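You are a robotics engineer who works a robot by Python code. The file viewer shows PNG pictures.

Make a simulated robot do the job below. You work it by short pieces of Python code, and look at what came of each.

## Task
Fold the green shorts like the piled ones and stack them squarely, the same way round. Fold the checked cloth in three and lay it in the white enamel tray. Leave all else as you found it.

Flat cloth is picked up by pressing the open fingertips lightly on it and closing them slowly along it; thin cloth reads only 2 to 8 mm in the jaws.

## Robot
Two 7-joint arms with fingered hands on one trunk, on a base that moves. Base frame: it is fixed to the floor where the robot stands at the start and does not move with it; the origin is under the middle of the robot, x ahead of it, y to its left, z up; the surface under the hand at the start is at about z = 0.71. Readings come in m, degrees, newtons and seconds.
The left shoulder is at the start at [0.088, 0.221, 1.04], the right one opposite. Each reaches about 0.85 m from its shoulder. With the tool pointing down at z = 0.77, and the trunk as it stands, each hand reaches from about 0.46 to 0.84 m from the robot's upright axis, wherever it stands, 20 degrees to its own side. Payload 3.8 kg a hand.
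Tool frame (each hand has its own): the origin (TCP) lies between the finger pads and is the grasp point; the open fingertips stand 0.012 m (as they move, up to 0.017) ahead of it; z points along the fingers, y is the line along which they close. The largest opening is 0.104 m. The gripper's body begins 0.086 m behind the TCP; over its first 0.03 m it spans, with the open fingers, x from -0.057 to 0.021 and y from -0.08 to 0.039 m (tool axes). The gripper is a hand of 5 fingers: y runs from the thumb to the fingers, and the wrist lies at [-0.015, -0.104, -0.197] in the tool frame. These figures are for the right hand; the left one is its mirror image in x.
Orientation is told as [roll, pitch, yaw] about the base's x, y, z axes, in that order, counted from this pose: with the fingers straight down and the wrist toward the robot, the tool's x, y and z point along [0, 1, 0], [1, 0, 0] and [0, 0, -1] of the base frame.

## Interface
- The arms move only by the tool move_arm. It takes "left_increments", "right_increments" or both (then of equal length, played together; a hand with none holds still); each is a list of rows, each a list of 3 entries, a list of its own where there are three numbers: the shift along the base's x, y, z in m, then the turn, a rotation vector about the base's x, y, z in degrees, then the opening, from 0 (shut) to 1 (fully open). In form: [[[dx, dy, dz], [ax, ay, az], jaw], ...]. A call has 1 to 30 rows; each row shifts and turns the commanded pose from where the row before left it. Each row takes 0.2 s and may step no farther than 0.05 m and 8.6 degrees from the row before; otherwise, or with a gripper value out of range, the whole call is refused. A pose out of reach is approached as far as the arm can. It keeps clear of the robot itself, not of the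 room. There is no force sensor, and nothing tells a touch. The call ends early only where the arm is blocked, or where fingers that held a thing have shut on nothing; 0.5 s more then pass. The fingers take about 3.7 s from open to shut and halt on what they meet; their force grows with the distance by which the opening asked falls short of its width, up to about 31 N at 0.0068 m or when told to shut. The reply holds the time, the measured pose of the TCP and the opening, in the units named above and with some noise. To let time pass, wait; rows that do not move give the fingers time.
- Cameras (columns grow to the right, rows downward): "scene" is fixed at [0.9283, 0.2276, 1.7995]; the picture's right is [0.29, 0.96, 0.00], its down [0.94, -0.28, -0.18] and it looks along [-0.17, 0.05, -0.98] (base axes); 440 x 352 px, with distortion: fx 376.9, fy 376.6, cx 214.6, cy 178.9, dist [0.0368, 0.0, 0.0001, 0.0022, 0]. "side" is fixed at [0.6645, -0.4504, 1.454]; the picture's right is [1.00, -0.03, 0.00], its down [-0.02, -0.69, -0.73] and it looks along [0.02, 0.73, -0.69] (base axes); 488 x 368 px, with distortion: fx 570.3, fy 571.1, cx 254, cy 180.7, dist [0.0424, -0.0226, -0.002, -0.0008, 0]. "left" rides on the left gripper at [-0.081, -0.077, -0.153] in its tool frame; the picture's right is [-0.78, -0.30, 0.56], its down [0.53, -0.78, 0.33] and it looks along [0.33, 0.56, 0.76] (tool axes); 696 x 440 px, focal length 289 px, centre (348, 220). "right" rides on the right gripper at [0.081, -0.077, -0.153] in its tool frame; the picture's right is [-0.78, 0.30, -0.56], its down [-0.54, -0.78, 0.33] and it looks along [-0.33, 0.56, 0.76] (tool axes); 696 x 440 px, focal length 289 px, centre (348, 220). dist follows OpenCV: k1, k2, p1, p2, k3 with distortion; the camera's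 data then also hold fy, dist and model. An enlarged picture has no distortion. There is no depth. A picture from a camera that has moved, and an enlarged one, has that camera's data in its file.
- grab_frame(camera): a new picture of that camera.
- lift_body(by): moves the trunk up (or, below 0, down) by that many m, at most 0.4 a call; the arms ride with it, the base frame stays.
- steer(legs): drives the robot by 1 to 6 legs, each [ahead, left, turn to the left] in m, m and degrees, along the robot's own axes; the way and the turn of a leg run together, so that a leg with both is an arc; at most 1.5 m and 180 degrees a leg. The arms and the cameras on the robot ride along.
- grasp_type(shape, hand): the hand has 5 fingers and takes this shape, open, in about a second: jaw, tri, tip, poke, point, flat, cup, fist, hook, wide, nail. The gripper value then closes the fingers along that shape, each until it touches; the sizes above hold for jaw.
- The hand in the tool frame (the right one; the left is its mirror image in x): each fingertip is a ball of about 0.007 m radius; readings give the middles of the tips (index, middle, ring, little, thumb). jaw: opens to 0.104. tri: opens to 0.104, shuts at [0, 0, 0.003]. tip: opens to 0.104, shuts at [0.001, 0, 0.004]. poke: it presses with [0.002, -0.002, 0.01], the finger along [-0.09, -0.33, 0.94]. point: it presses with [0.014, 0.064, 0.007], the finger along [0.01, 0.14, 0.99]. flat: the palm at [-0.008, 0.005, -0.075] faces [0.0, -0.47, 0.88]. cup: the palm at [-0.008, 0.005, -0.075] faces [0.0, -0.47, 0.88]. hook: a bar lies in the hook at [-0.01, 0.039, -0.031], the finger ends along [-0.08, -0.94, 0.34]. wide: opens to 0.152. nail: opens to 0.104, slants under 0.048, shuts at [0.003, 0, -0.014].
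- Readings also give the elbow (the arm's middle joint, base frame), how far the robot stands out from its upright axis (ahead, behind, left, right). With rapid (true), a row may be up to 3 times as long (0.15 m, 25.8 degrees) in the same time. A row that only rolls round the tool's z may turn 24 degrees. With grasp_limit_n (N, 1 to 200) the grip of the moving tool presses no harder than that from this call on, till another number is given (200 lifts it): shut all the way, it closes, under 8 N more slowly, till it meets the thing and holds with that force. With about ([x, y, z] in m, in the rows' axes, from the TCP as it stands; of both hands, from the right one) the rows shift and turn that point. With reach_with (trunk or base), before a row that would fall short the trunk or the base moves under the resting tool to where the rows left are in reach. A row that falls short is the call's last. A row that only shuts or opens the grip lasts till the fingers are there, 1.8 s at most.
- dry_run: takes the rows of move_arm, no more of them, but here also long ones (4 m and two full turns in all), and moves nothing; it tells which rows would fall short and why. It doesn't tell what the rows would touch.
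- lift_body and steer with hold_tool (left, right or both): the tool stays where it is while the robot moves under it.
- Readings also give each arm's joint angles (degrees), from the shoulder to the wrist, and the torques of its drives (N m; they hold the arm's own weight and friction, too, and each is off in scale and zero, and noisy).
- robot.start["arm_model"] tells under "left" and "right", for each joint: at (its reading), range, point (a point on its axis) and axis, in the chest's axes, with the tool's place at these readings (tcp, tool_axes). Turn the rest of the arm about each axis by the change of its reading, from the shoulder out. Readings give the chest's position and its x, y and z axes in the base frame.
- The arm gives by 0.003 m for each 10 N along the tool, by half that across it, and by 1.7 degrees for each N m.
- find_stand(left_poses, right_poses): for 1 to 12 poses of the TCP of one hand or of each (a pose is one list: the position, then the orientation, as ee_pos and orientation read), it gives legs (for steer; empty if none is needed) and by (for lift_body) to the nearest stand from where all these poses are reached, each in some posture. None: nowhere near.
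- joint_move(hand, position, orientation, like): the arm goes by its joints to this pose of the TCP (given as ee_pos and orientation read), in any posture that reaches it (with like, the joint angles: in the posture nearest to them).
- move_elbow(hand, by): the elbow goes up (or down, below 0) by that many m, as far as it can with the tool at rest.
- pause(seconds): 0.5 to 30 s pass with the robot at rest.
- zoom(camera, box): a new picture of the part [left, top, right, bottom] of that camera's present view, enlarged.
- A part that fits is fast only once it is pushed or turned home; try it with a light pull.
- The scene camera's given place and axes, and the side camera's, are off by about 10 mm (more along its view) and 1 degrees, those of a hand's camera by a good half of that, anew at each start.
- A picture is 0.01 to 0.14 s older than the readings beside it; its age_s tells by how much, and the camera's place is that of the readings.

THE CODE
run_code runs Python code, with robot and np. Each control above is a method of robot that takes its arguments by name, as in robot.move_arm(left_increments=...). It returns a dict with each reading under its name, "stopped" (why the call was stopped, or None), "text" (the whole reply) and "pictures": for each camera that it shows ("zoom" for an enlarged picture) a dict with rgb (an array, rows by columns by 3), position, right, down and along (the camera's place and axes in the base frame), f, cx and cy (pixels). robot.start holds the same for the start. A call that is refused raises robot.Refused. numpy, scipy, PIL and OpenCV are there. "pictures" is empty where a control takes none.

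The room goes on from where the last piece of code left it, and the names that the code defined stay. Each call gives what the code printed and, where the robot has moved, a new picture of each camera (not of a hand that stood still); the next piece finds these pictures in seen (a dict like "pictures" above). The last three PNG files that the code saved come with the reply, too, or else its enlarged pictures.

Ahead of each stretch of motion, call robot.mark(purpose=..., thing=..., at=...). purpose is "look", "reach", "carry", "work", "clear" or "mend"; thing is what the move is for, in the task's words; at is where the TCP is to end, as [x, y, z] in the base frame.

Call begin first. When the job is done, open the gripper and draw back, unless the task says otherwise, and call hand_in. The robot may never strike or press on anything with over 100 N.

Request:
begin()

```text
The code runs in /workdir/runs/start0.
time: 0.0
left_ee_pos: [0.5198, 0.2916, 0.8946]
left_orientation: [-0.2, 0.3, -0.2]
left_gripper_width: 0.1037
left_shape: jaw
left_fingertips: [[-0.0061, 0.0582, 0.0031], [0.0112, 0.0593, 0.0035], [0.028, 0.0599, -0.0004], [0.0425, 0.057, -0.0197], [-0.0002, -0.0596, 0.0017]]
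left_joint angles: [43.6, 55.1, -6.8, 124.2, 52.5, -96.2, 31.4]
left_joint torques: [10.04, 6.89, 6.81, 2.4, -0.39, 0.65, 0.01]
left_elbow: [0.193, 0.4579, 0.903]
right_ee_pos: [0.5839, -0.136, 0.8363]
right_orientation: [0.1, -0.3, 0.3]
right_gripper_width: 0.1037
right_shape: jaw
right_fingertips: [[0.0061, 0.0574, 0.0029], [-0.0113, 0.0588, 0.0036], [-0.0279, 0.0593, 0.0001], [-0.0429, 0.0566, -0.0192], [0.0, -0.0595, 0.0019]]
right_joint angles: [54.7, 25.3, -29.5, 112.0, 23.2, -99.4, 35.3]
right_joint torques: [13.27, 1.28, 5.48, 4.43, -0.45, 0.65, -0.02]
right_elbow: [0.2769, -0.333, 0.845]
trunk travel left (down, up): [-0.131, 0.325]
robot x, y, heading: [0.0041, -0.0025, -0.1]
stands out: [0.66, 0.32, 0.54, 0.41]
chest position: [0.0495, -0.0001, 1.0503]
chest axes: [[0.9621, 0.0, -0.2727], [0.0, 1.0, -0.0001], [0.2727, 0.0, 0.9621]]
at 0 s; pictures: scene, right, left, side
```

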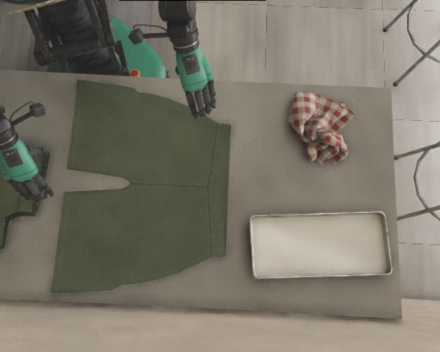

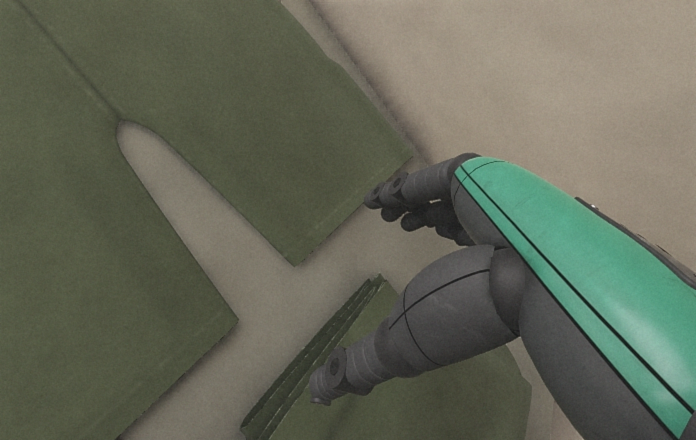

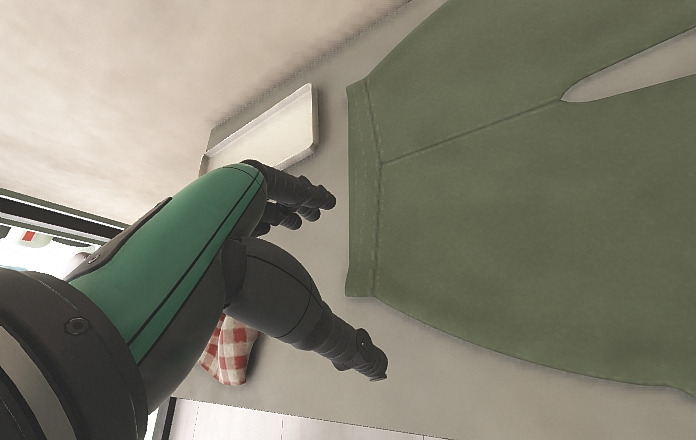

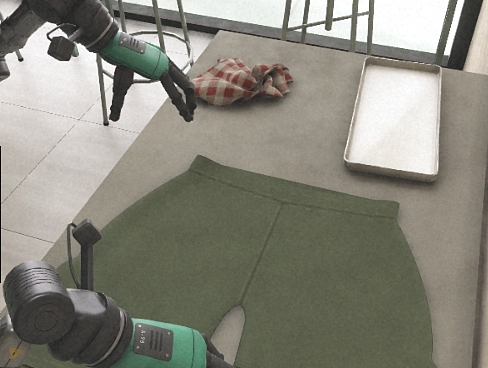

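```python
from PIL import Image
import cv2, os, json
print(robot.start.keys())
print(robot.start['arm_model'])
for k,v in robot.start['pictures'].items():
    print(k, {kk:(vv if kk!='rgb' else vv.shape) for kk,vv in v.items()})
def save(im,name,s=1):
    a=im['rgb'] if isinstance(im,dict) else im
    if s!=1: a=cv2.resize(a,None,fx=s,fy=s,interpolation=cv2.INTER_CUBIC)
    Image.fromarray(a).save(name)
z=robot.zoom(camera='scene',box=[0,0,440,352])
print(z.keys())
print({kk:(vv if kk!='rgb' else vv.shape) for kk,vv in z['pictures']['zoom'].items()})
z1=robot.zoom(camera='scene',box=[0,110,140,290])
z2=robot.zoom(camera='scene',box=[260,70,390,180])
print({kk:(vv if kk!='rgb' else vv.shape) for kk,vv in z2['pictures']['zoom'].items()})
```

```text
dict_keys(['stopped', 'text', 'time', 'left_ee_pos', 'left_orientation', 'left_gripper_width', 'left_shape', 'left_fingertips', 'left_joint angles', 'left_joint torques', 'left_elbow', 'right_ee_pos', 'right_orientation', 'right_gripper_width', 'right_shape', 'right_fingertips', 'right_joint angles', 'right_joint torques', 'right_elbow', 'trunk travel left (down, up)', 'robot x, y, heading', 'stands out', 'chest position', 'chest axes', 'pictures', 'arm_model'])
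{'left': {'at': [43.61, 55.07, -6.78, 124.24, 52.51, -96.23, 31.36], 'range': [[-66.0, 170.0], [-23.0, 147.0], [-147.0, 147.0], [2.0, 144.0], [-164.0, 164.0], [-115.0, 115.0], [-172.0, 172.0]], 'point': [[0.0396, 0.152, 0.0002], [0.0396, 0.221, 0.0002], [0.0742, 0.2929, -0.0361], [0.1782, 0.4585, -0.1026], [0.2458, 0.4231, -0.0247], [0.341, 0.3078, 0.1407], [0.3847, 0.3075, 0.1073]], 'axis': [[0.0, -1.0, -0.0001], [0.7239, 0.0, 0.6899], [-0.3951, -0.8198, 0.4145], [0.4762, -0.5686, -0.6707], [-0.4272, 0.5171, -0.7417], [-0.3199, -0.8537, -0.411], [-0.7943, 0.0052, 0.6075]], 'slides': [False, False, False, False, False, False, False], 'tcp': [0.4946, 0.2916, -0.0212], 'tool_axes': [[0.0044, 1.0, -0.0028], [0.9632, -0.0035, 0.2688], [0.2688, -0.0039, -0.9632]]}, 'right': {'at': [54.72, 25.3, -29.48, 112.0, 23.22, -99.38, 35.3], 'range': [[-66.0, 170.0], [-23.0, 147.0], [-147.0, 147.0], [2.0, 144.0], [-164.0, 164.0], [-115.0, 115.0], [-172.0, 172.0]], 'point': [[0.0396, -0.1521, 0.0002], [0.0396, -0.2212, 0.0002], [0.1043, -0.2586, -0.0456], [0.2751, -0.3328, -0.1348], [0.3394, -0.2795, -0.0647], [0.4172, -0.1518, 0.1008], [0.4612, -0.1515, 0.0678]], 'axis': [[0.0, -1.0, -0.0001], [-0.5773, 0.0, -0.8165], [0.7382, -0.4274, -0.5219], [-0.0197, -0.787, 0.6166], [0.3487, 0.5726, 0.742], [0.3514, -0.8138, 0.4629], [0.8004, 0.0047, -0.5994]], 'slides': [False, False, False, False, False, False, False], 'tcp': [0.5724, -0.1359, -0.0596], 'tool_axes': [[-0.0062, 1.0, -0.0003], [0.9604, 0.006, 0.2785], [0.2785, 0.0014, -0.9604]]}}
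scene {'position': array([0.9283, 0.2276, 1.7995]), 'right': array([0.288 , 0.9576, 0.    ]), 'down': array([ 0.9424, -0.2834, -0.1776]), 'along': array([-0.1701,  0.0512, -0.9841]), 'f': 376.9, 'cx': 214.6, 'cy': 178.9, 'fy': 376.6, 'dist': array([0.0368, 0.    , 0.0001, 0.0022, 0.    ]), 'model': 'radial', 'age_s': 0.094, 'rgb': (352, 440, 3)}
right {'position': array([ 0.5048, -0.0551,  0.9891]), 'right': array([ 0.2976, -0.7753,  0.557 ]), 'down': array([-0.7714, -0.539 , -0.3383]), 'along': array([ 0.5625, -0.3289, -0.7586]), 'f': 288.6, 'cx': 348.0, 'cy': 220.0, 'age_s': 0.083, 'rgb': (440, 696, 3)}
left {'position': array([0.4437, 0.2102, 1.0474]), 'right': array([-0.3005, -0.7769, -0.5533]), 'down': array([-0.7764,  0.5362, -0.3312]), 'along': array([ 0.554 ,  0.3301, -0.7643]), 'f': 288.6, 'cx': 348.0, 'cy': 220.0, 'age_s': 0.083, 'rgb': (440, 696, 3)}
side {'position': array([ 0.6645, -0.4504,  1.454 ]), 'right': array([ 0.9995, -0.0303,  0.    ]), 'down': array([-0.0208, -0.6863, -0.7271]), 'along': array([ 0.022 ,  0.7267, -0.6866]), 'f': 570.3, 'cx': 254.0, 'cy': 180.7, 'fy': 571.1, 'dist': array([ 0.0424, -0.0226, -0.002 , -0.0008,  0.    ]), 'model': 'radial', 'age_s': 0.096, 'rgb': (368, 488, 3)}
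dict_keys(['stopped', 'text', '1.00 times; it has an f, cx and cy of its own', 'pictures'])
{'position': array([0.9283, 0.2276, 1.7995]), 'right': array([0.288 , 0.9576, 0.    ]), 'down': array([ 0.9424, -0.2834, -0.1776]), 'along': array([-0.1701,  0.0512, -0.9841]), 'f': 378.4, 'cx': 216.5, 'cy': 178.1, 'age_s': 0.094, 'rgb': (351, 440, 3)}
{'position': array([0.9283, 0.2276, 1.7995]), 'right': array([0.288 , 0.9576, 0.    ]), 'down': array([ 0.9424, -0.2834, -0.1776]), 'along': array([-0.1701,  0.0512, -0.9841]), 'f': 1205.3, 'cx': -129.8, 'cy': 347.0, 'age_s': 0.094, 'rgb': (351, 440, 3)}
at 0 s; pictures: 002_zoom.png, 003_zoom.png, 004_zoom.png
```

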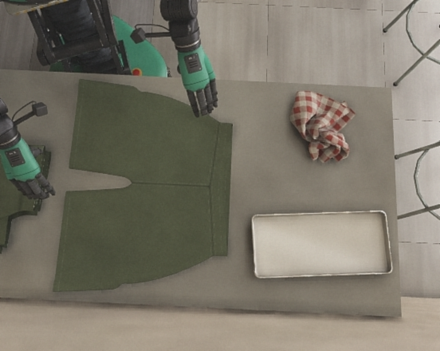

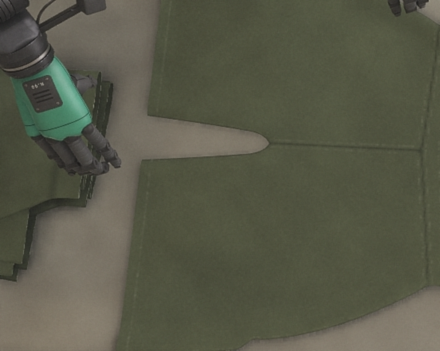

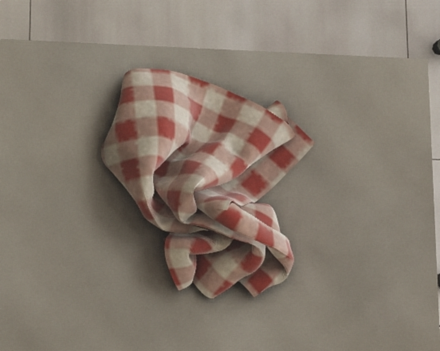

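```python
from scipy.spatial.transform import Rotation as Rot
def ray(c,u,v):
    f=c['f']; fy=c.get('fy',f)
    if 'dist' in c:
        K=np.array([[f,0,c['cx']],[0,fy,c['cy']],[0,0,1.]])
        x,y=cv2.undistortPoints(np.array([[[u,v]]],float),K,np.array(c['dist']))[0,0]
    else: x,y=(u-c['cx'])/f,(v-c['cy'])/fy
    return np.array(c['along'])+x*np.array(c['right'])+y*np.array(c['down'])
def bp(c,u,v,z=0.71):
    d=ray(c,u,v); p=np.array(c['position']); return p+d*(z-p[2])/d[2]
def proj(c,P):
    P=np.atleast_2d(np.array(P,float))-np.array(c['position'])
    X=P@np.array(c['right']);Y=P@np.array(c['down']);Z=P@np.array(c['along'])
    x=X/Z;y=Y/Z
    if 'dist' in c:
        k1,k2,p1,p2,k3=c['dist']; r2=x*x+y*y; rad=1+k1*r2+k2*r2**2+k3*r2**3
        x,y=x*rad+2*p1*x*y+p2*(r2+2*x*x), y*rad+p1*(r2+2*y*y)+2*p2*x*y
    u=c['f']*x+c['cx']; v=c.get('fy',c['f'])*y+c['cy']
    u[Z<=0.01]=-1e4
    return np.stack([u,v],1)
def ortho(c,x0,x1,y0,y1,z=0.71,res=0.001,grid=0.05):
    # picture: up = +x, left = +y
    xs=np.arange(x1,x0,-res); ys=np.arange(y1,y0,-res)
    X,Y=np.meshgrid(xs,ys,indexing='ij')
    uv=proj(c,np.stack([X.ravel(),Y.ravel(),np.full(X.size,z)],1)).astype(np.float32)
    im=cv2.remap(c['rgb'],uv[:,0].reshape(X.shape),uv[:,1].reshape(X.shape),cv2.INTER_CUBIC)
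    im=np.ascontiguousarray(im)
    if grid:
        ov=im.copy()
        for x in np.arange(np.ceil(x0/grid)*grid,x1,grid):
            r=int(round((x1-x)/res)); cv2.line(ov,(0,r),(im.shape[1],r),(255,255,0),1)
            cv2.putText(im,'%.2f'%x,(2,r-2),0,0.38,(255,255,255),1); cv2.putText(ov,'%.2f'%x,(2,r-2),0,0.38,(255,255,255),1)
        for y in np.arange(np.ceil(y0/grid)*grid,y1,grid):
            cc=int(round((y1-y)/res)); cv2.line(ov,(cc,0),(cc,im.shape[0]),(255,255,0),1)
            cv2.putText(im,'%.2f'%y,(cc+2,10),0,0.38,(255,255,255),1);cv2.putText(ov,'%.2f'%y,(cc+2,10),0,0.38,(255,255,255),1)
        im=cv2.addWeighted(im,0.78,ov,0.22,0)
    return im
S0=robot.start['pictures']
save(ortho(S0['scene'],0.2,1.25,-0.5,0.9,res=0.00125,grid=0.1),'o_scene.png')
save(ortho(S0['right'],0.2,1.25,-0.7,0.7,res=0.00125,grid=0.1),'o_right.png')
save(ortho(S0['side'],0.2,1.25,-0.5,0.9,res=0.00125,grid=0.1),'o_side.png')
```

```text
at 0 s; pictures: o_scene.png, o_right.png, o_side.png
```

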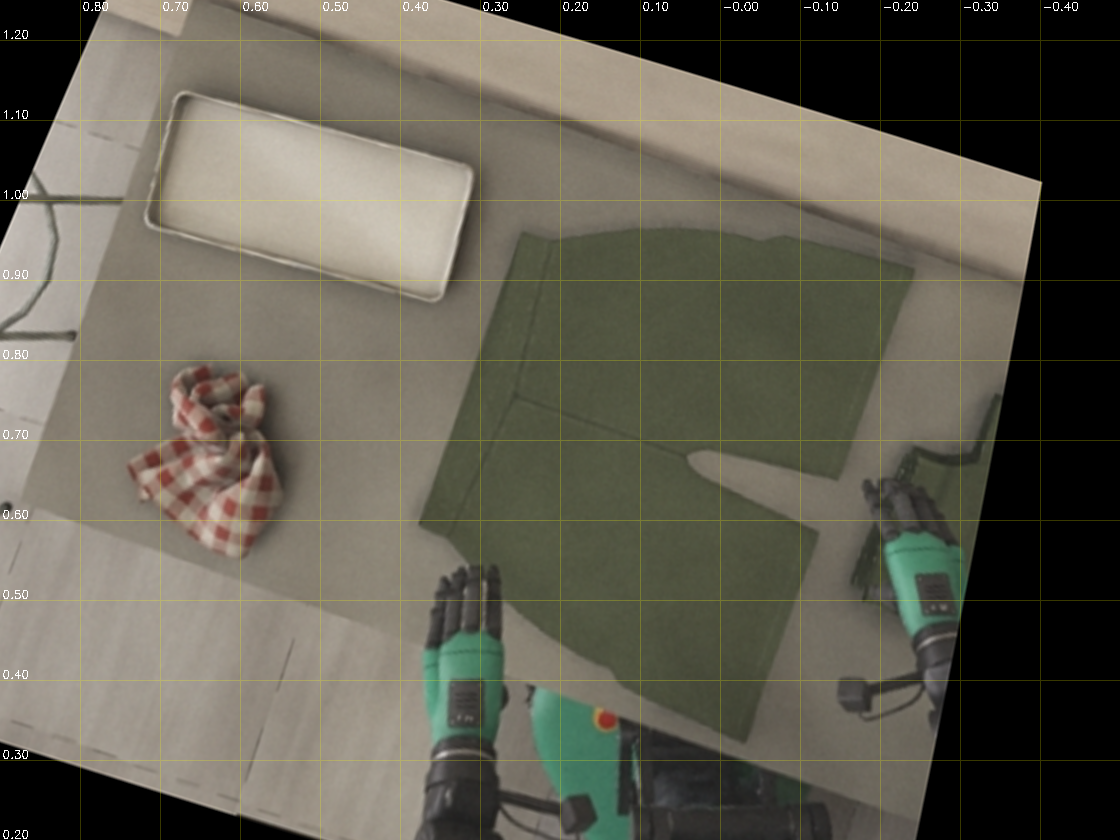

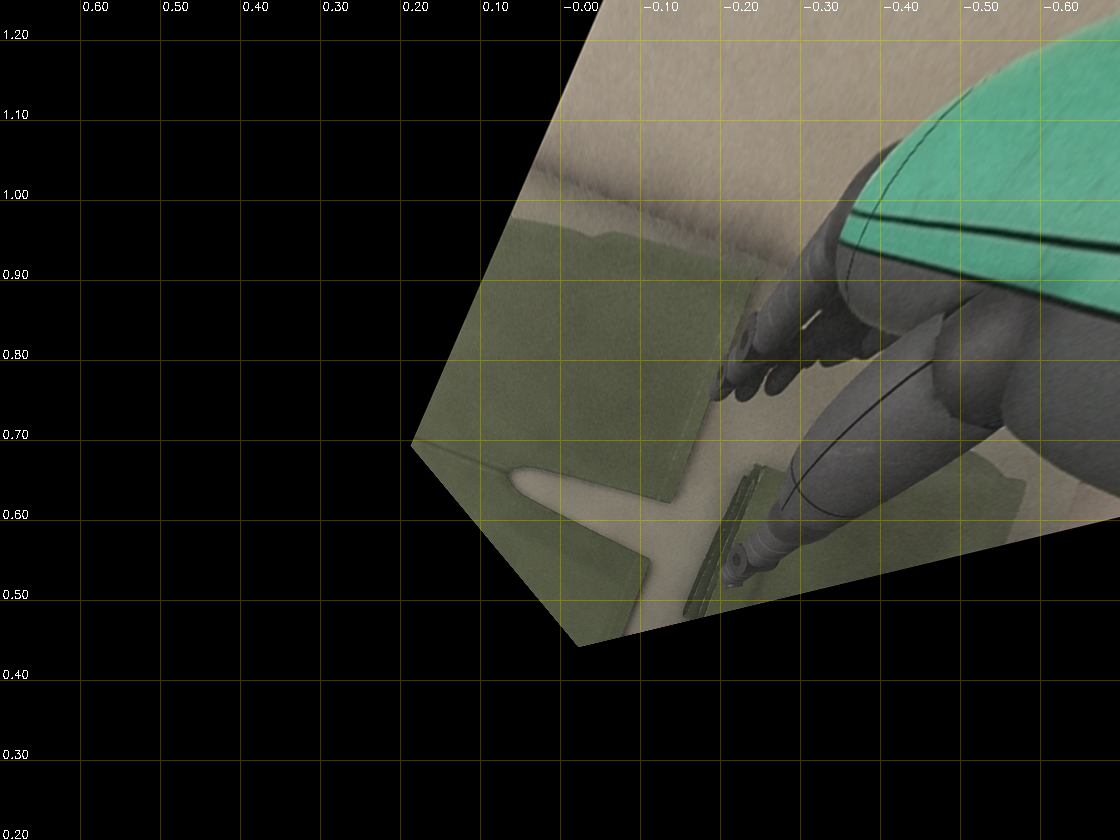

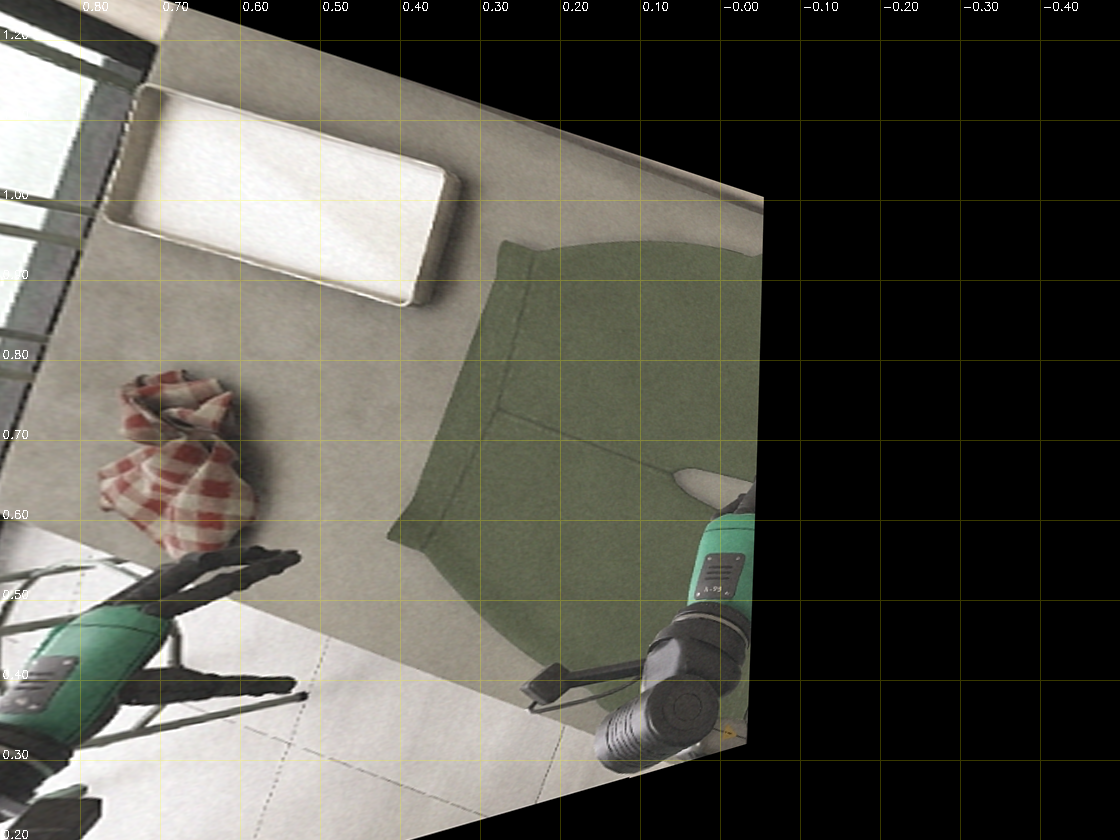

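```python
a=robot.zoom(camera='scene',box=[0,135,80,255])['pictures']['zoom']
b=robot.zoom(camera='right',box=[220,250,420,440])['pictures']['zoom']
c=robot.zoom(camera='right',box=[380,280,580,440])['pictures']['zoom']
save(a,'a.png',2);save(b,'b.png',1.5);save(c,'c.png',1.5)
```

```text
at 0 s; pictures: a.png, b.png, c.png
```

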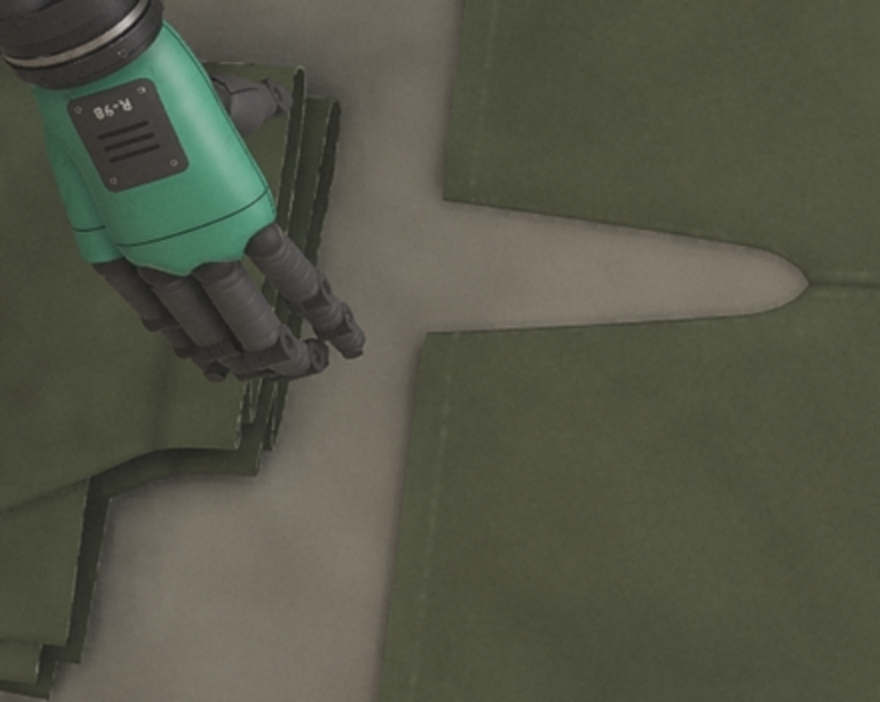

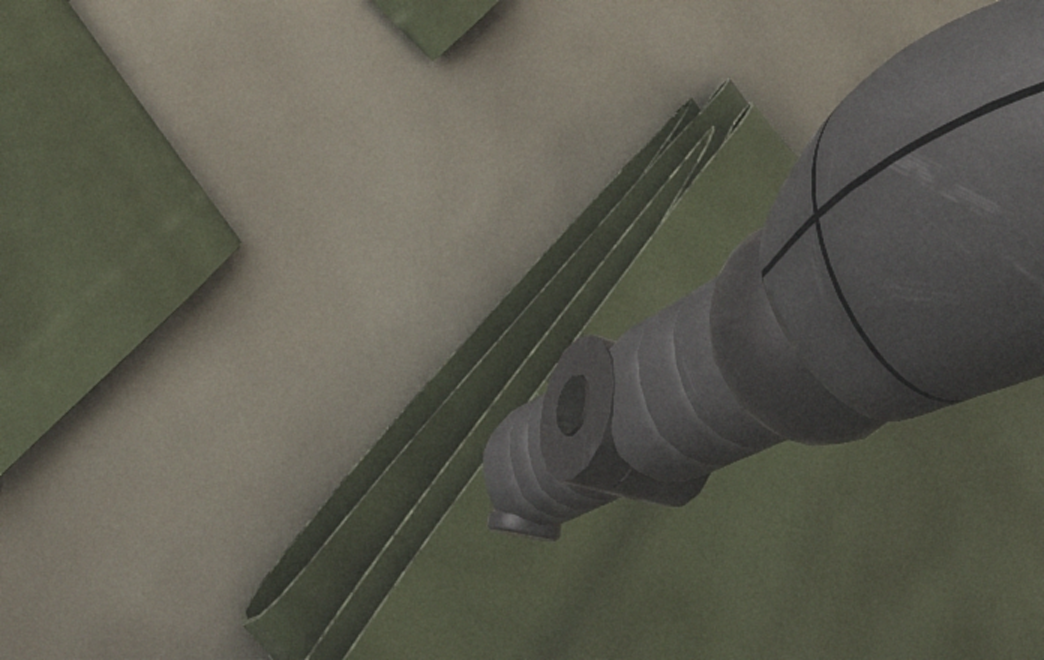

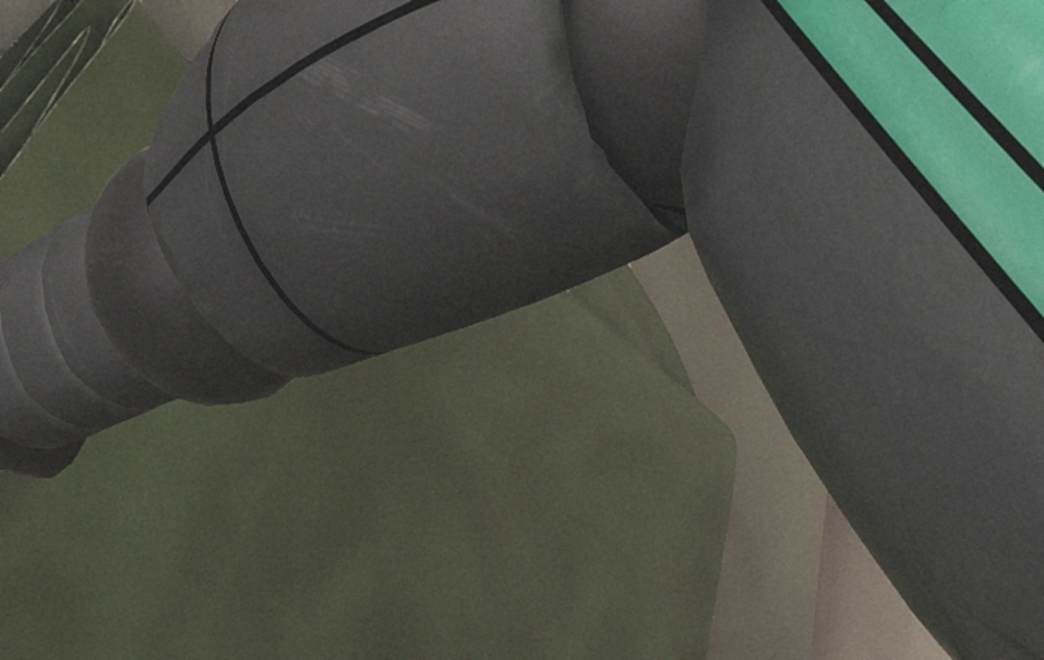

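```python
R0=np.array([[0,1,0],[1,0,0],[0,0,-1.]]).T  # columns: tool axes in base
def Rtool(o): return Rot.from_euler('xyz',o,degrees=True).as_matrix()@R0
def ori(R): return Rot.from_matrix(R@R0.T).as_euler('xyz',degrees=True)
CAMT={}
for h in ('left','right'):
    R=Rtool(robot.start[h+'_orientation']); p=np.array(robot.start[h+'_ee_pos']); c=S0[h]
    CAMT[h]={k:(R.T@(np.array(c[k])-(p if k=='position' else 0))) for k in('position','right','down','along')}
    print(h,CAMT[h])
def camat(h,p,o):
    R=Rtool(o); c={k:R@v for k,v in CAMT[h].items()}; c['position']=c['position']+np.array(p)
    c.update(f=288.6,cx=348.,cy=220.); return c
TH=np.radians(-18.8)
Ux=np.array([np.cos(TH),np.sin(TH),0]); Vx=np.array([-np.sin(TH),np.cos(TH),0])
def T(u,v,z=0.71): return u*Ux+v*Vx+np.array([0,0,z])
def UV(p): p=np.array(p); return np.array([p[:2]@Ux[:2],p[:2]@Vx[:2],p[2] if len(p)>2 else 0])
pile=[T(0.52,0.01,.73),T(0.73,0,.73),T(0.84,-0.08,.73),T(0.84,-0.28,.73),T(0.52,-0.28,.73)]
for p,o in [([0.47,-0.36,0.98],[0,0,-19]),([0.5,-0.3,1.0],[0,15,-40]),([0.5,-0.25,1.0],[0,15,-45]),([0.48,-0.3,1.0],[0,20,-30]),([0.48,-0.35,1.0],[0,25,-19])]:
    c=camat('right',p,o); print(p,o,c['position'].round(2),proj(c,pile).round(0).tolist())
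    cur=Rtool(robot.start['right_orientation']); rv=Rot.from_matrix(Rtool(o)@cur.T).as_rotvec(degrees=True)
    d=robot.dry_run(right_increments=[[list(np.array(p)-robot.start['right_ee_pos']),list(rv),1]])
    print(d['text'])
```

```text
left {'position': array([-0.08219662, -0.07661441, -0.15211495]), 'right': array([-0.77600267, -0.29488514,  0.55756377]), 'down': array([ 0.53465365, -0.77652214,  0.33340618]), 'along': array([0.33468755, 0.55683863, 0.7602312 ])}
right {'position': array([ 0.08158033, -0.07787419, -0.1530677 ]), 'right': array([-0.77587696,  0.29644889, -0.55681043]), 'down': array([-0.53553614, -0.77597232,  0.33330744]), 'along': array([-0.33316933,  0.55679049,  0.76094544])}
[0.47, -0.36, 0.98] [0, 0, -19] [ 0.42 -0.26  1.13] [[42.0, 263.0], [181.0, 139.0], [266.0, 128.0], [355.0, 194.0], [288.0, 368.0]]
every row is in reach
right fingertips at the last pose, as now bent (base frame): [[0.527, -0.373, 0.978], [0.522, -0.389, 0.977], [0.517, -0.406, 0.981], [0.51, -0.419, 1.0], [0.414, -0.341, 0.978]]
[0.5, -0.3, 1.0] [0, 15, -40] [ 0.53 -0.21  1.17] [[149.0, 292.0], [196.0, 139.0], [267.0, 92.0], [373.0, 133.0], [353.0, 308.0]]
every row is in reach
right fingertips at the last pose, as now bent (base frame): [[0.546, -0.331, 0.983], [0.536, -0.344, 0.981], [0.526, -0.358, 0.985], [0.518, -0.371, 1.004], [0.456, -0.263, 1.014]]
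[0.5, -0.25, 1.0] [0, 15, -45] [ 0.53 -0.17  1.17] [[196.0, 289.0], [222.0, 141.0], [283.0, 89.0], [384.0, 121.0], [380.0, 290.0]]
every row is in reach
right fingertips at the last pose, as now bent (base frame): [[0.543, -0.285, 0.983], [0.532, -0.297, 0.981], [0.52, -0.31, 0.985], [0.512, -0.323, 1.004], [0.459, -0.209, 1.014]]
[0.48, -0.3, 1.0] [0, 20, -30] [ 0.5  -0.22  1.17] [[161.0, 240.0], [232.0, 105.0], [308.0, 72.0], [404.0, 131.0], [352.0, 298.0]]
every row is in reach
right fingertips at the last pose, as now bent (base frame): [[0.529, -0.321, 0.978], [0.521, -0.336, 0.977], [0.514, -0.352, 0.98], [0.51, -0.367, 0.999], [0.431, -0.272, 1.019]]
[0.48, -0.35, 1.0] [0, 25, -19] [ 0.5  -0.27  1.17] [[135.0, 195.0], [237.0, 75.0], [323.0, 58.0], [412.0, 138.0], [320.0, 296.0]]
every row is in reach
right fingertips at the last pose, as now bent (base frame): [[0.53, -0.361, 0.973], [0.525, -0.377, 0.972], [0.521, -0.394, 0.976], [0.522, -0.41, 0.994], [0.428, -0.332, 1.024]]
at 0 s; pictures: scene, side
```

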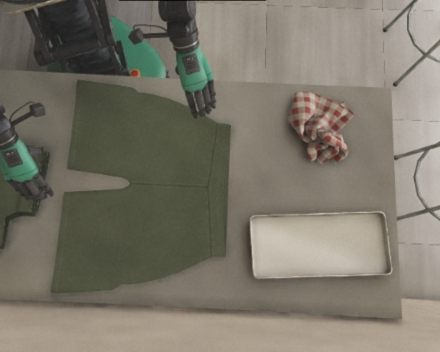

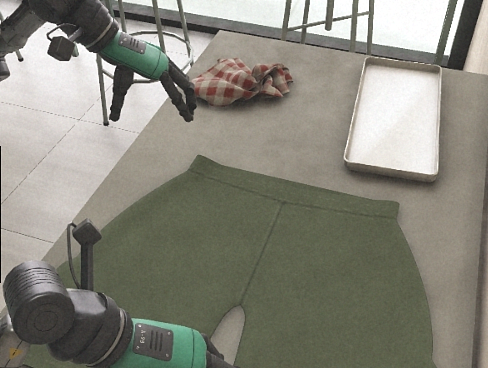

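```python
from scipy.spatial.transform import Slerp
from scipy.interpolate import CubicSpline, PchipInterpolator
last=robot.start
np.set_printoptions(precision=4,suppress=True,linewidth=160)
JAW={'left':1.0,'right':1.0}
def pose(h): return np.array(last[h+'_ee_pos']),Rtool(last[h+'_orientation'])
def upd(r,show=True):
    global last
    last=r
    if show:
        print('t',r['time'],'stopped',r['stopped'],'base',r['robot x, y, heading'],'chest',r['chest position'],r['trunk travel left (down, up)'])
        for h in('left','right'):
            print(' ',h,r[h+'_ee_pos'],'UV',UV(r[h+'_ee_pos']),r[h+'_orientation'],r[h+'_gripper_width'],r[h+'_joint angles'])
    return r
def asR(o): 
    o=np.array(o,float); return o if o.shape==(3,3) else Rtool(o)
def dense(p0,R_0,j0,wps,M=60):
    # wps: list of (pos,ori,jaw); parameter 0..len(wps)
    P=np.array([p0]+[w[0] for w in wps],float); Rs=Rot.from_matrix([R_0]+[asR(w[1]) for w in wps]); J=np.array([j0]+[w[2] for w in wps],float)
    k=np.arange(len(P))
    f=PchipInterpolator(k,P) ; sl=Slerp(k,Rs)
    return (lambda t:(f(t),sl(t),np.interp(t,k,J))),len(wps)
def plan(W,step=0.04,ang=7.5,n=None,start=None,ease=True):
    F={}
    for h,w in W.items():
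        p,R=pose(h) if not start else start[h]
        F[h],K=dense(p,R,JAW[h],w)
    t=np.linspace(0,K,K*80+1); ds=np.zeros(len(t)-1)
    for h in F:
        P,Rs,J=F[h](t)
        ds=np.maximum(ds,np.linalg.norm(np.diff(P,axis=0),axis=1)/step)
        ds=np.maximum(ds,np.degrees((Rs[1:]*Rs[:-1].inv()).magnitude())/ang)
    s=np.r_[0,np.cumsum(ds+1e-6)]
    N=n or max(1,int(np.ceil(s[-1]))+(1 if ease and s[-1]>2 else 0))
    w=np.ones(N)
    if ease and N>3: w[0]=w[-1]=0.5
    ss=np.r_[0,np.cumsum(w)]/w.sum()*s[-1]
    tt=np.clip(np.interp(ss,s,t),0,K); rows={}
    for h in F:
        P,Rs,J=F[h](tt)
        rv=(Rs[1:]*Rs[:-1].inv()).as_rotvec(degrees=True)
        rows[h+'_increments']=[[(P[i+1]-P[i]).tolist(),rv[i].tolist(),float(np.clip(J[i+1],0,1))] for i in range(N)]
    return rows
def run(rows,show=True,**kw):
    N=len(next(iter(rows.values()))); 
    for i in range(0,N,30):
        r=robot.move_arm(**{k:v[i:i+30] for k,v in rows.items()},**kw); upd(r,show and (i+30>=N or r['stopped']))
        if r['stopped']: print(r['text'][:600]); break
        for k,v in rows.items(): JAW[k.split('_')[0]]=v[i:i+30][-1][2]
    return r
def go(W,step=0.04,ang=7.5,n=None,**kw): return run(plan(W,step,ang,n),**kw)
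p=[0.46,-0.37,0.97]
robot.mark(purpose='look',thing='piled shorts',at=p)
r=go({'right':[(p,[0,8,-21],1)]})
L1=r['pictures']
```

```text
t 2.3 stopped None base [0.0041, -0.0025, -0.1] chest [0.0495, -0.0002, 1.0495] [-0.131, 0.325]
  left [0.52, 0.2917, 0.8941] UV [0.3983 0.4437 0.8941] [-0.2, 0.3, -0.2] 0.1037 [43.7, 55.0, -6.8, 124.2, 52.5, -96.3, 31.3]
  right [0.4604, -0.3698, 0.9708] UV [ 0.555  -0.2017  0.9708] [0.1, 7.8, -21.0] 0.1037 [52.8, 81.1, -7.5, 121.8, 74.9, -101.6, 50.1]
at 2 s; pictures: scene, right, side
```

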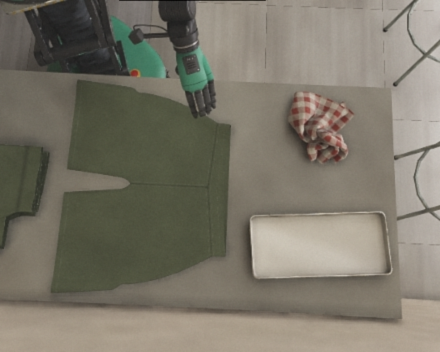

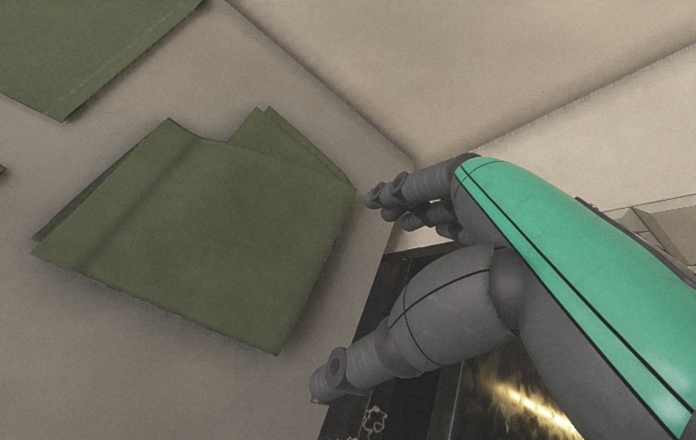

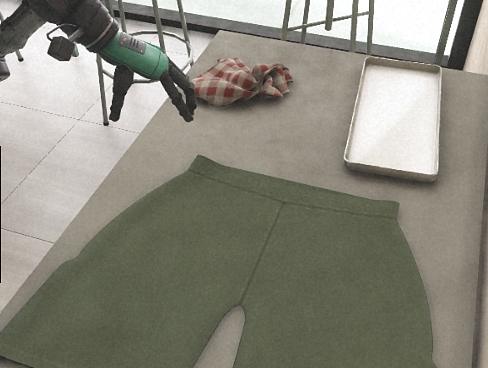

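```python
def Z(cam,box): return robot.zoom(camera=cam,box=box)['pictures']['zoom']
a=Z('right',[10,80,380,380]); b=Z('right',[190,90,380,220]); c=Z('scene',[0,135,80,255])
save(a,'a.png',1.6);save(b,'b.png',1.6);save(c,'c.png',2)
Lz=a; Lz2=b; Sz=c
```

```text
at 2 s; pictures: a.png, b.png, c.png
```

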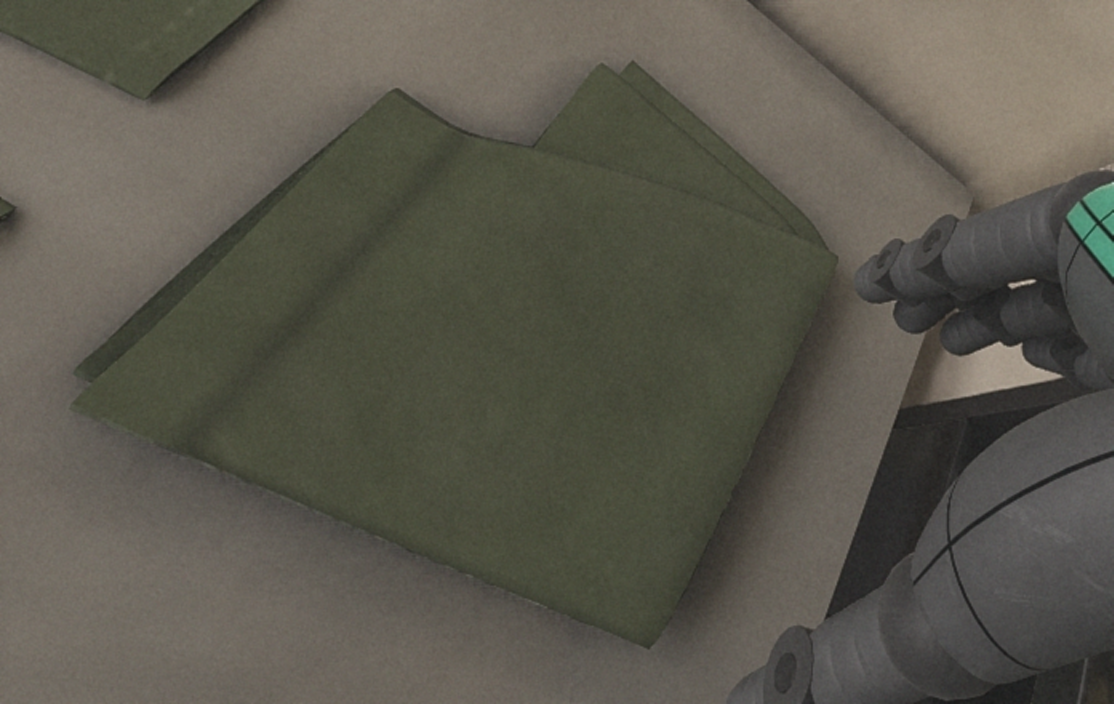

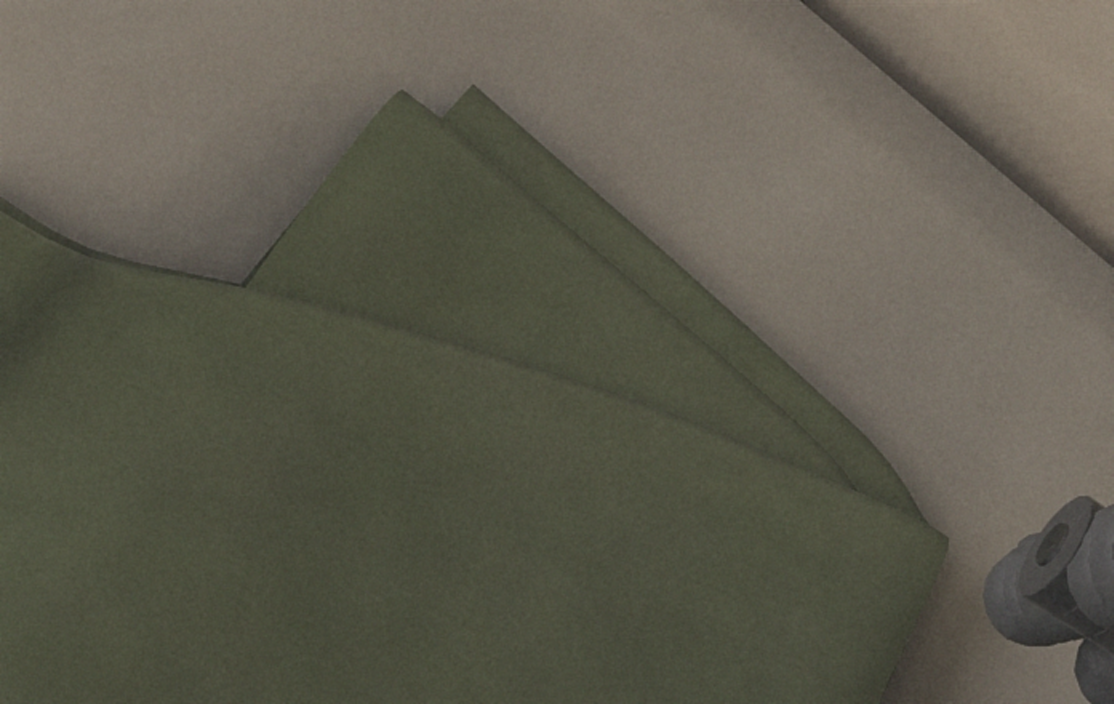

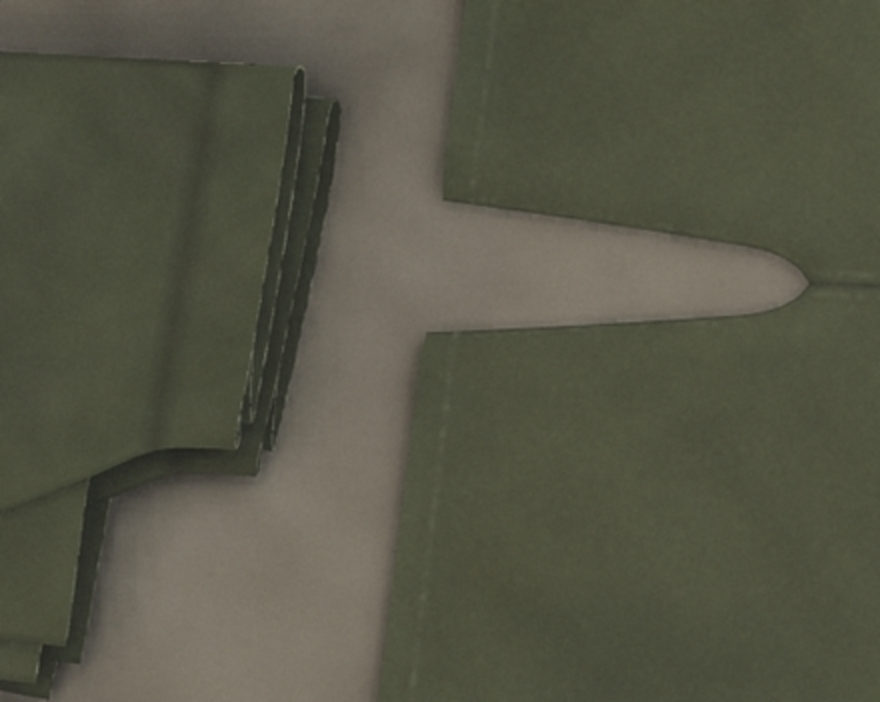

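```python
def orthoT(c,u0,u1,v0,v1,z=0.71,res=0.001,grid=0.05,gain=1.0):
    c2=dict(c); M=np.array([Ux,Vx,[0,0,1.]])
    for k in('position','right','down','along'): c2[k]=M@np.array(c[k])
    if gain!=1: c2['rgb']=np.clip(c['rgb'].astype(float)*gain,0,255).astype(np.uint8)
    return ortho(c2,u0,u1,v0,v1,z,res,grid)
d=Z('right',[20,200,160,310]); e=Z('right',[200,230,360,380])
def br(im,g=1.7): return np.clip(im['rgb'].astype(float)*g,0,255).astype(np.uint8)
save(br(d),'d.png',1.5);save(br(e),'e.png',1.5)
save(orthoT(Lz,0.45,0.9,-0.4,0.1,z=0.735,res=0.0005,gain=1.6),'f.png')
```

```text
at 2 s; pictures: d.png, e.png, f.png
```

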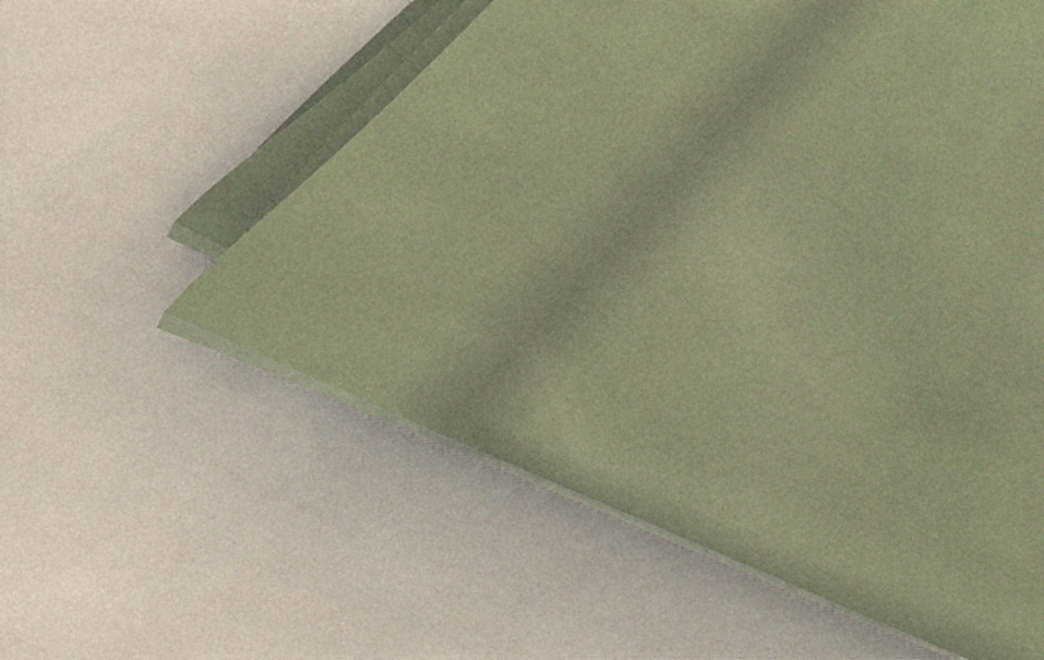

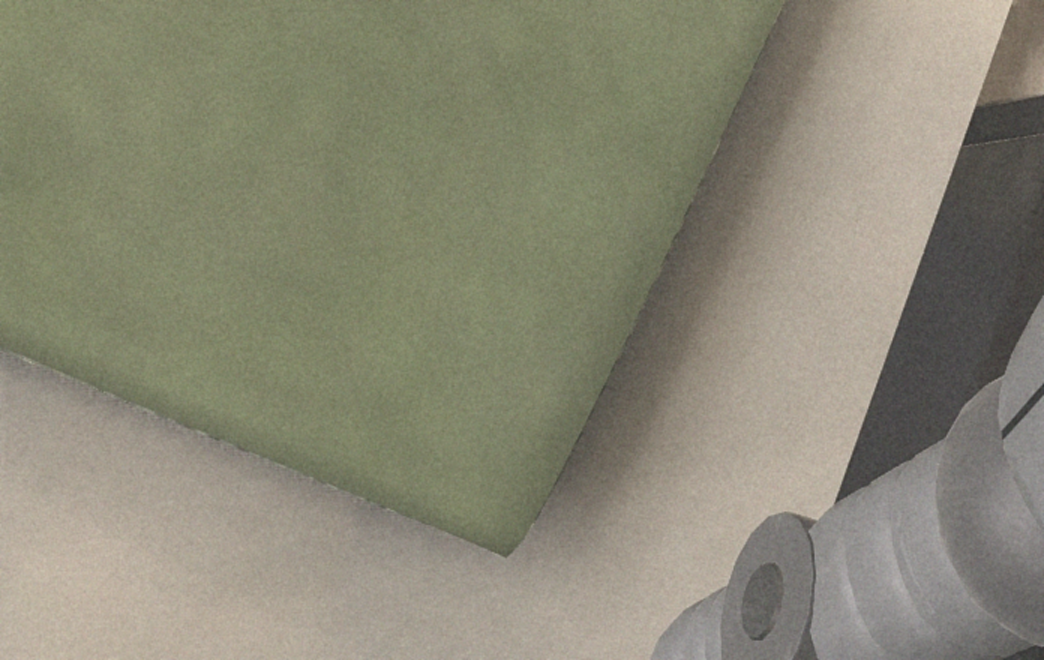

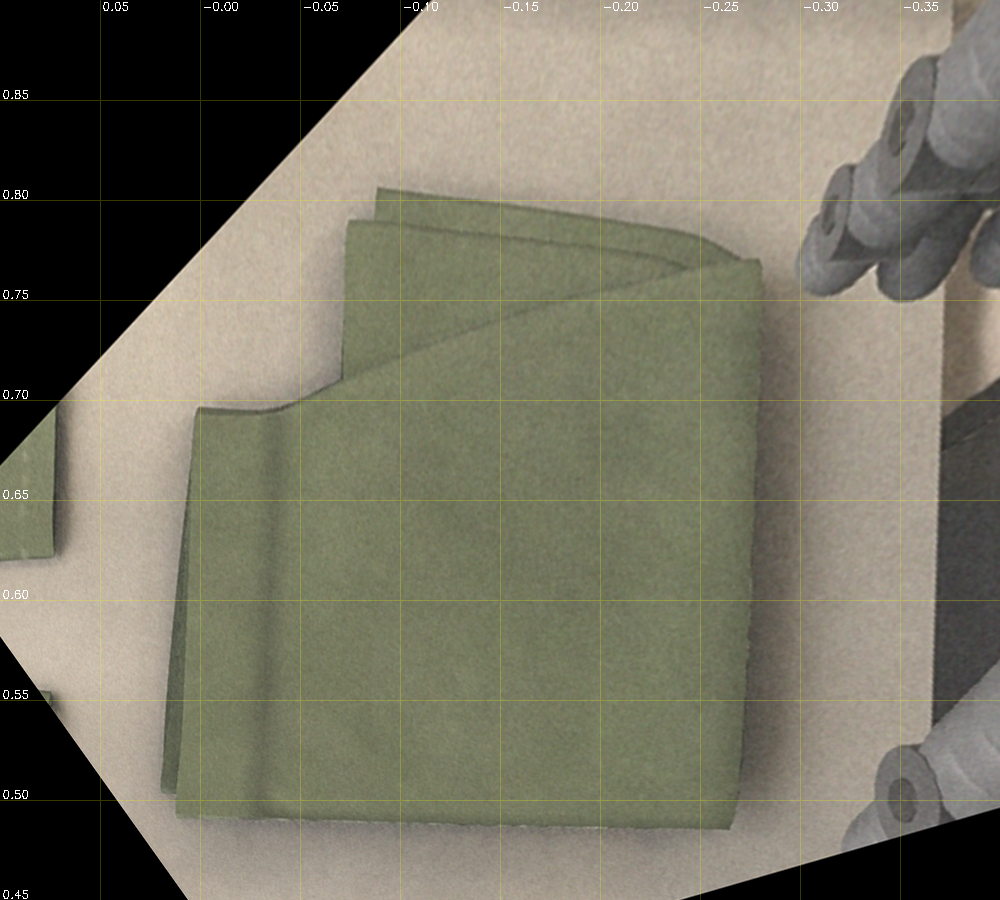

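```python
from scipy.optimize import least_squares
from scipy import ndimage as ndi
def greenness(rgb):
    a=cv2.GaussianBlur(rgb.astype(np.float32),(0,0),0.7)
    return (a[...,1]-a[...,0])/(a.sum(2)+1)*3
views={'scene':L1['scene'],'side':L1['side'],'left':S0['left'],'right0':S0['right'],'right1':L1['right']}
pts={'C':{'scene':(130,183.5),'side':(242,306),'right0':(120,120),'left':(561,99)},
'WN':{'scene':(231,125),'side':(198,155),'left':(345,296)},
'WF':{'scene':(226,257),'side':(399,202),'left':(346,87)},
'J':{'scene':(208,186),'side':(283,203),'left':(381,164)},
'HIN':{'scene':(67,168),'right0':(239,321),'right1':(5,170)},
'HIF':{'scene':(64,192),'right0':(295,267),'right1':(63,122)},
'HOF':{'scene':(51,292),'right0':(413,153)},
'HON':{'scene':(77,80),'side':(0,358)},
'TC':{'scene':(392,87),'side':(218,30),'left':(176,398)},
}
def crop(c,u,v,r=12,s=8):
    M=np.array([[s,0,-(u-r)*s],[0,s,-(v-r)*s]],float)
    im=cv2.warpAffine(c['rgb'],M,(2*r*s,2*r*s),flags=cv2.INTER_CUBIC)
    im=np.clip((im.astype(float)-im.mean())*2+128,0,255).astype(np.uint8)
    cv2.drawMarker(im,(r*s,r*s),(255,0,0),cv2.MARKER_CROSS,8,1); return im
def montage(items,name,W=6):
    tiles=[]
    for lab,c,(u,v) in items:
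        im=crop(c,u,v); cv2.putText(im,lab,(2,12),0,0.45,(255,255,0),1); tiles.append(im)
    while len(tiles)%W: tiles.append(np.zeros_like(tiles[0]))
    save(np.vstack([np.hstack(tiles[i:i+W]) for i in range(0,len(tiles),W)]),name)
montage([(k+' '+vn,views[vn],uv) for k,d in pts.items() for vn,uv in d.items()],'m.png')
```

```text
Traceback (most recent call last):
  File "code8", line 7, in <module>
    views={'scene':L1['scene'],'side':L1['side'],'left':S0['left'],'right0':S0['right'],'right1':L1['right']}
                   ~~^^^^^^^^^
KeyError: 'scene'
at 2 s; pictures: none, as the robot has not moved
```

```python
print(L1.keys(), seen.keys())
def G(cam): return robot.grab_frame(camera=cam)['pictures'][cam]
views={'scene':G('scene'),'side':G('side'),'left':S0['left'],'right0':S0['right'],'right1':G('right')}
pts={'C':{'scene':(130,183.5),'side':(242,306),'right0':(120,120),'left':(561,99)},
'WN':{'scene':(231,125),'side':(198,155),'left':(345,296)},
'WF':{'scene':(226,257),'side':(399,202),'left':(346,87)},
'J':{'scene':(208,186),'side':(283,203),'left':(381,164)},
'HIN':{'scene':(67,168),'right0':(239,321),'right1':(5,170)},
'HIF':{'scene':(64,192),'right0':(295,267),'right1':(63,122)},
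'HOF':{'scene':(51,292),'right0':(413,153)},
'TC':{'scene':(392,87),'side':(218,30),'left':(176,398)},
}
def crop(c,u,v,r=12,s=8):
    M=np.array([[s,0,-(u-r)*s],[0,s,-(v-r)*s]],float)
    im=cv2.warpAffine(c['rgb'],M,(2*r*s,2*r*s),flags=cv2.INTER_CUBIC)
    im=np.clip((im.astype(float)-im.mean())*2+128,0,255).astype(np.uint8)
    cv2.drawMarker(im,(r*s,r*s),(255,0,0),cv2.MARKER_CROSS,8,1); return im
def montage(items,name,W=6):
    tiles=[]
    for lab,c,(u,v) in items:
        im=crop(c,u,v); cv2.putText(im,lab,(2,12),0,0.45,(255,255,0),1); tiles.append(im)
    while len(tiles)%W: tiles.append(np.zeros_like(tiles[0]))
    save(np.vstack([np.hstack(tiles[i:i+W]) for i in range(0,len(tiles),W)]),name)
montage([(k+' '+vn,views[vn],uv) for k,d in pts.items() for vn,uv in d.items()],'m.png')
```

```text
dict_keys([]) dict_keys(['scene', 'right', 'left', 'side'])
at 2 s; pictures: m.png
```

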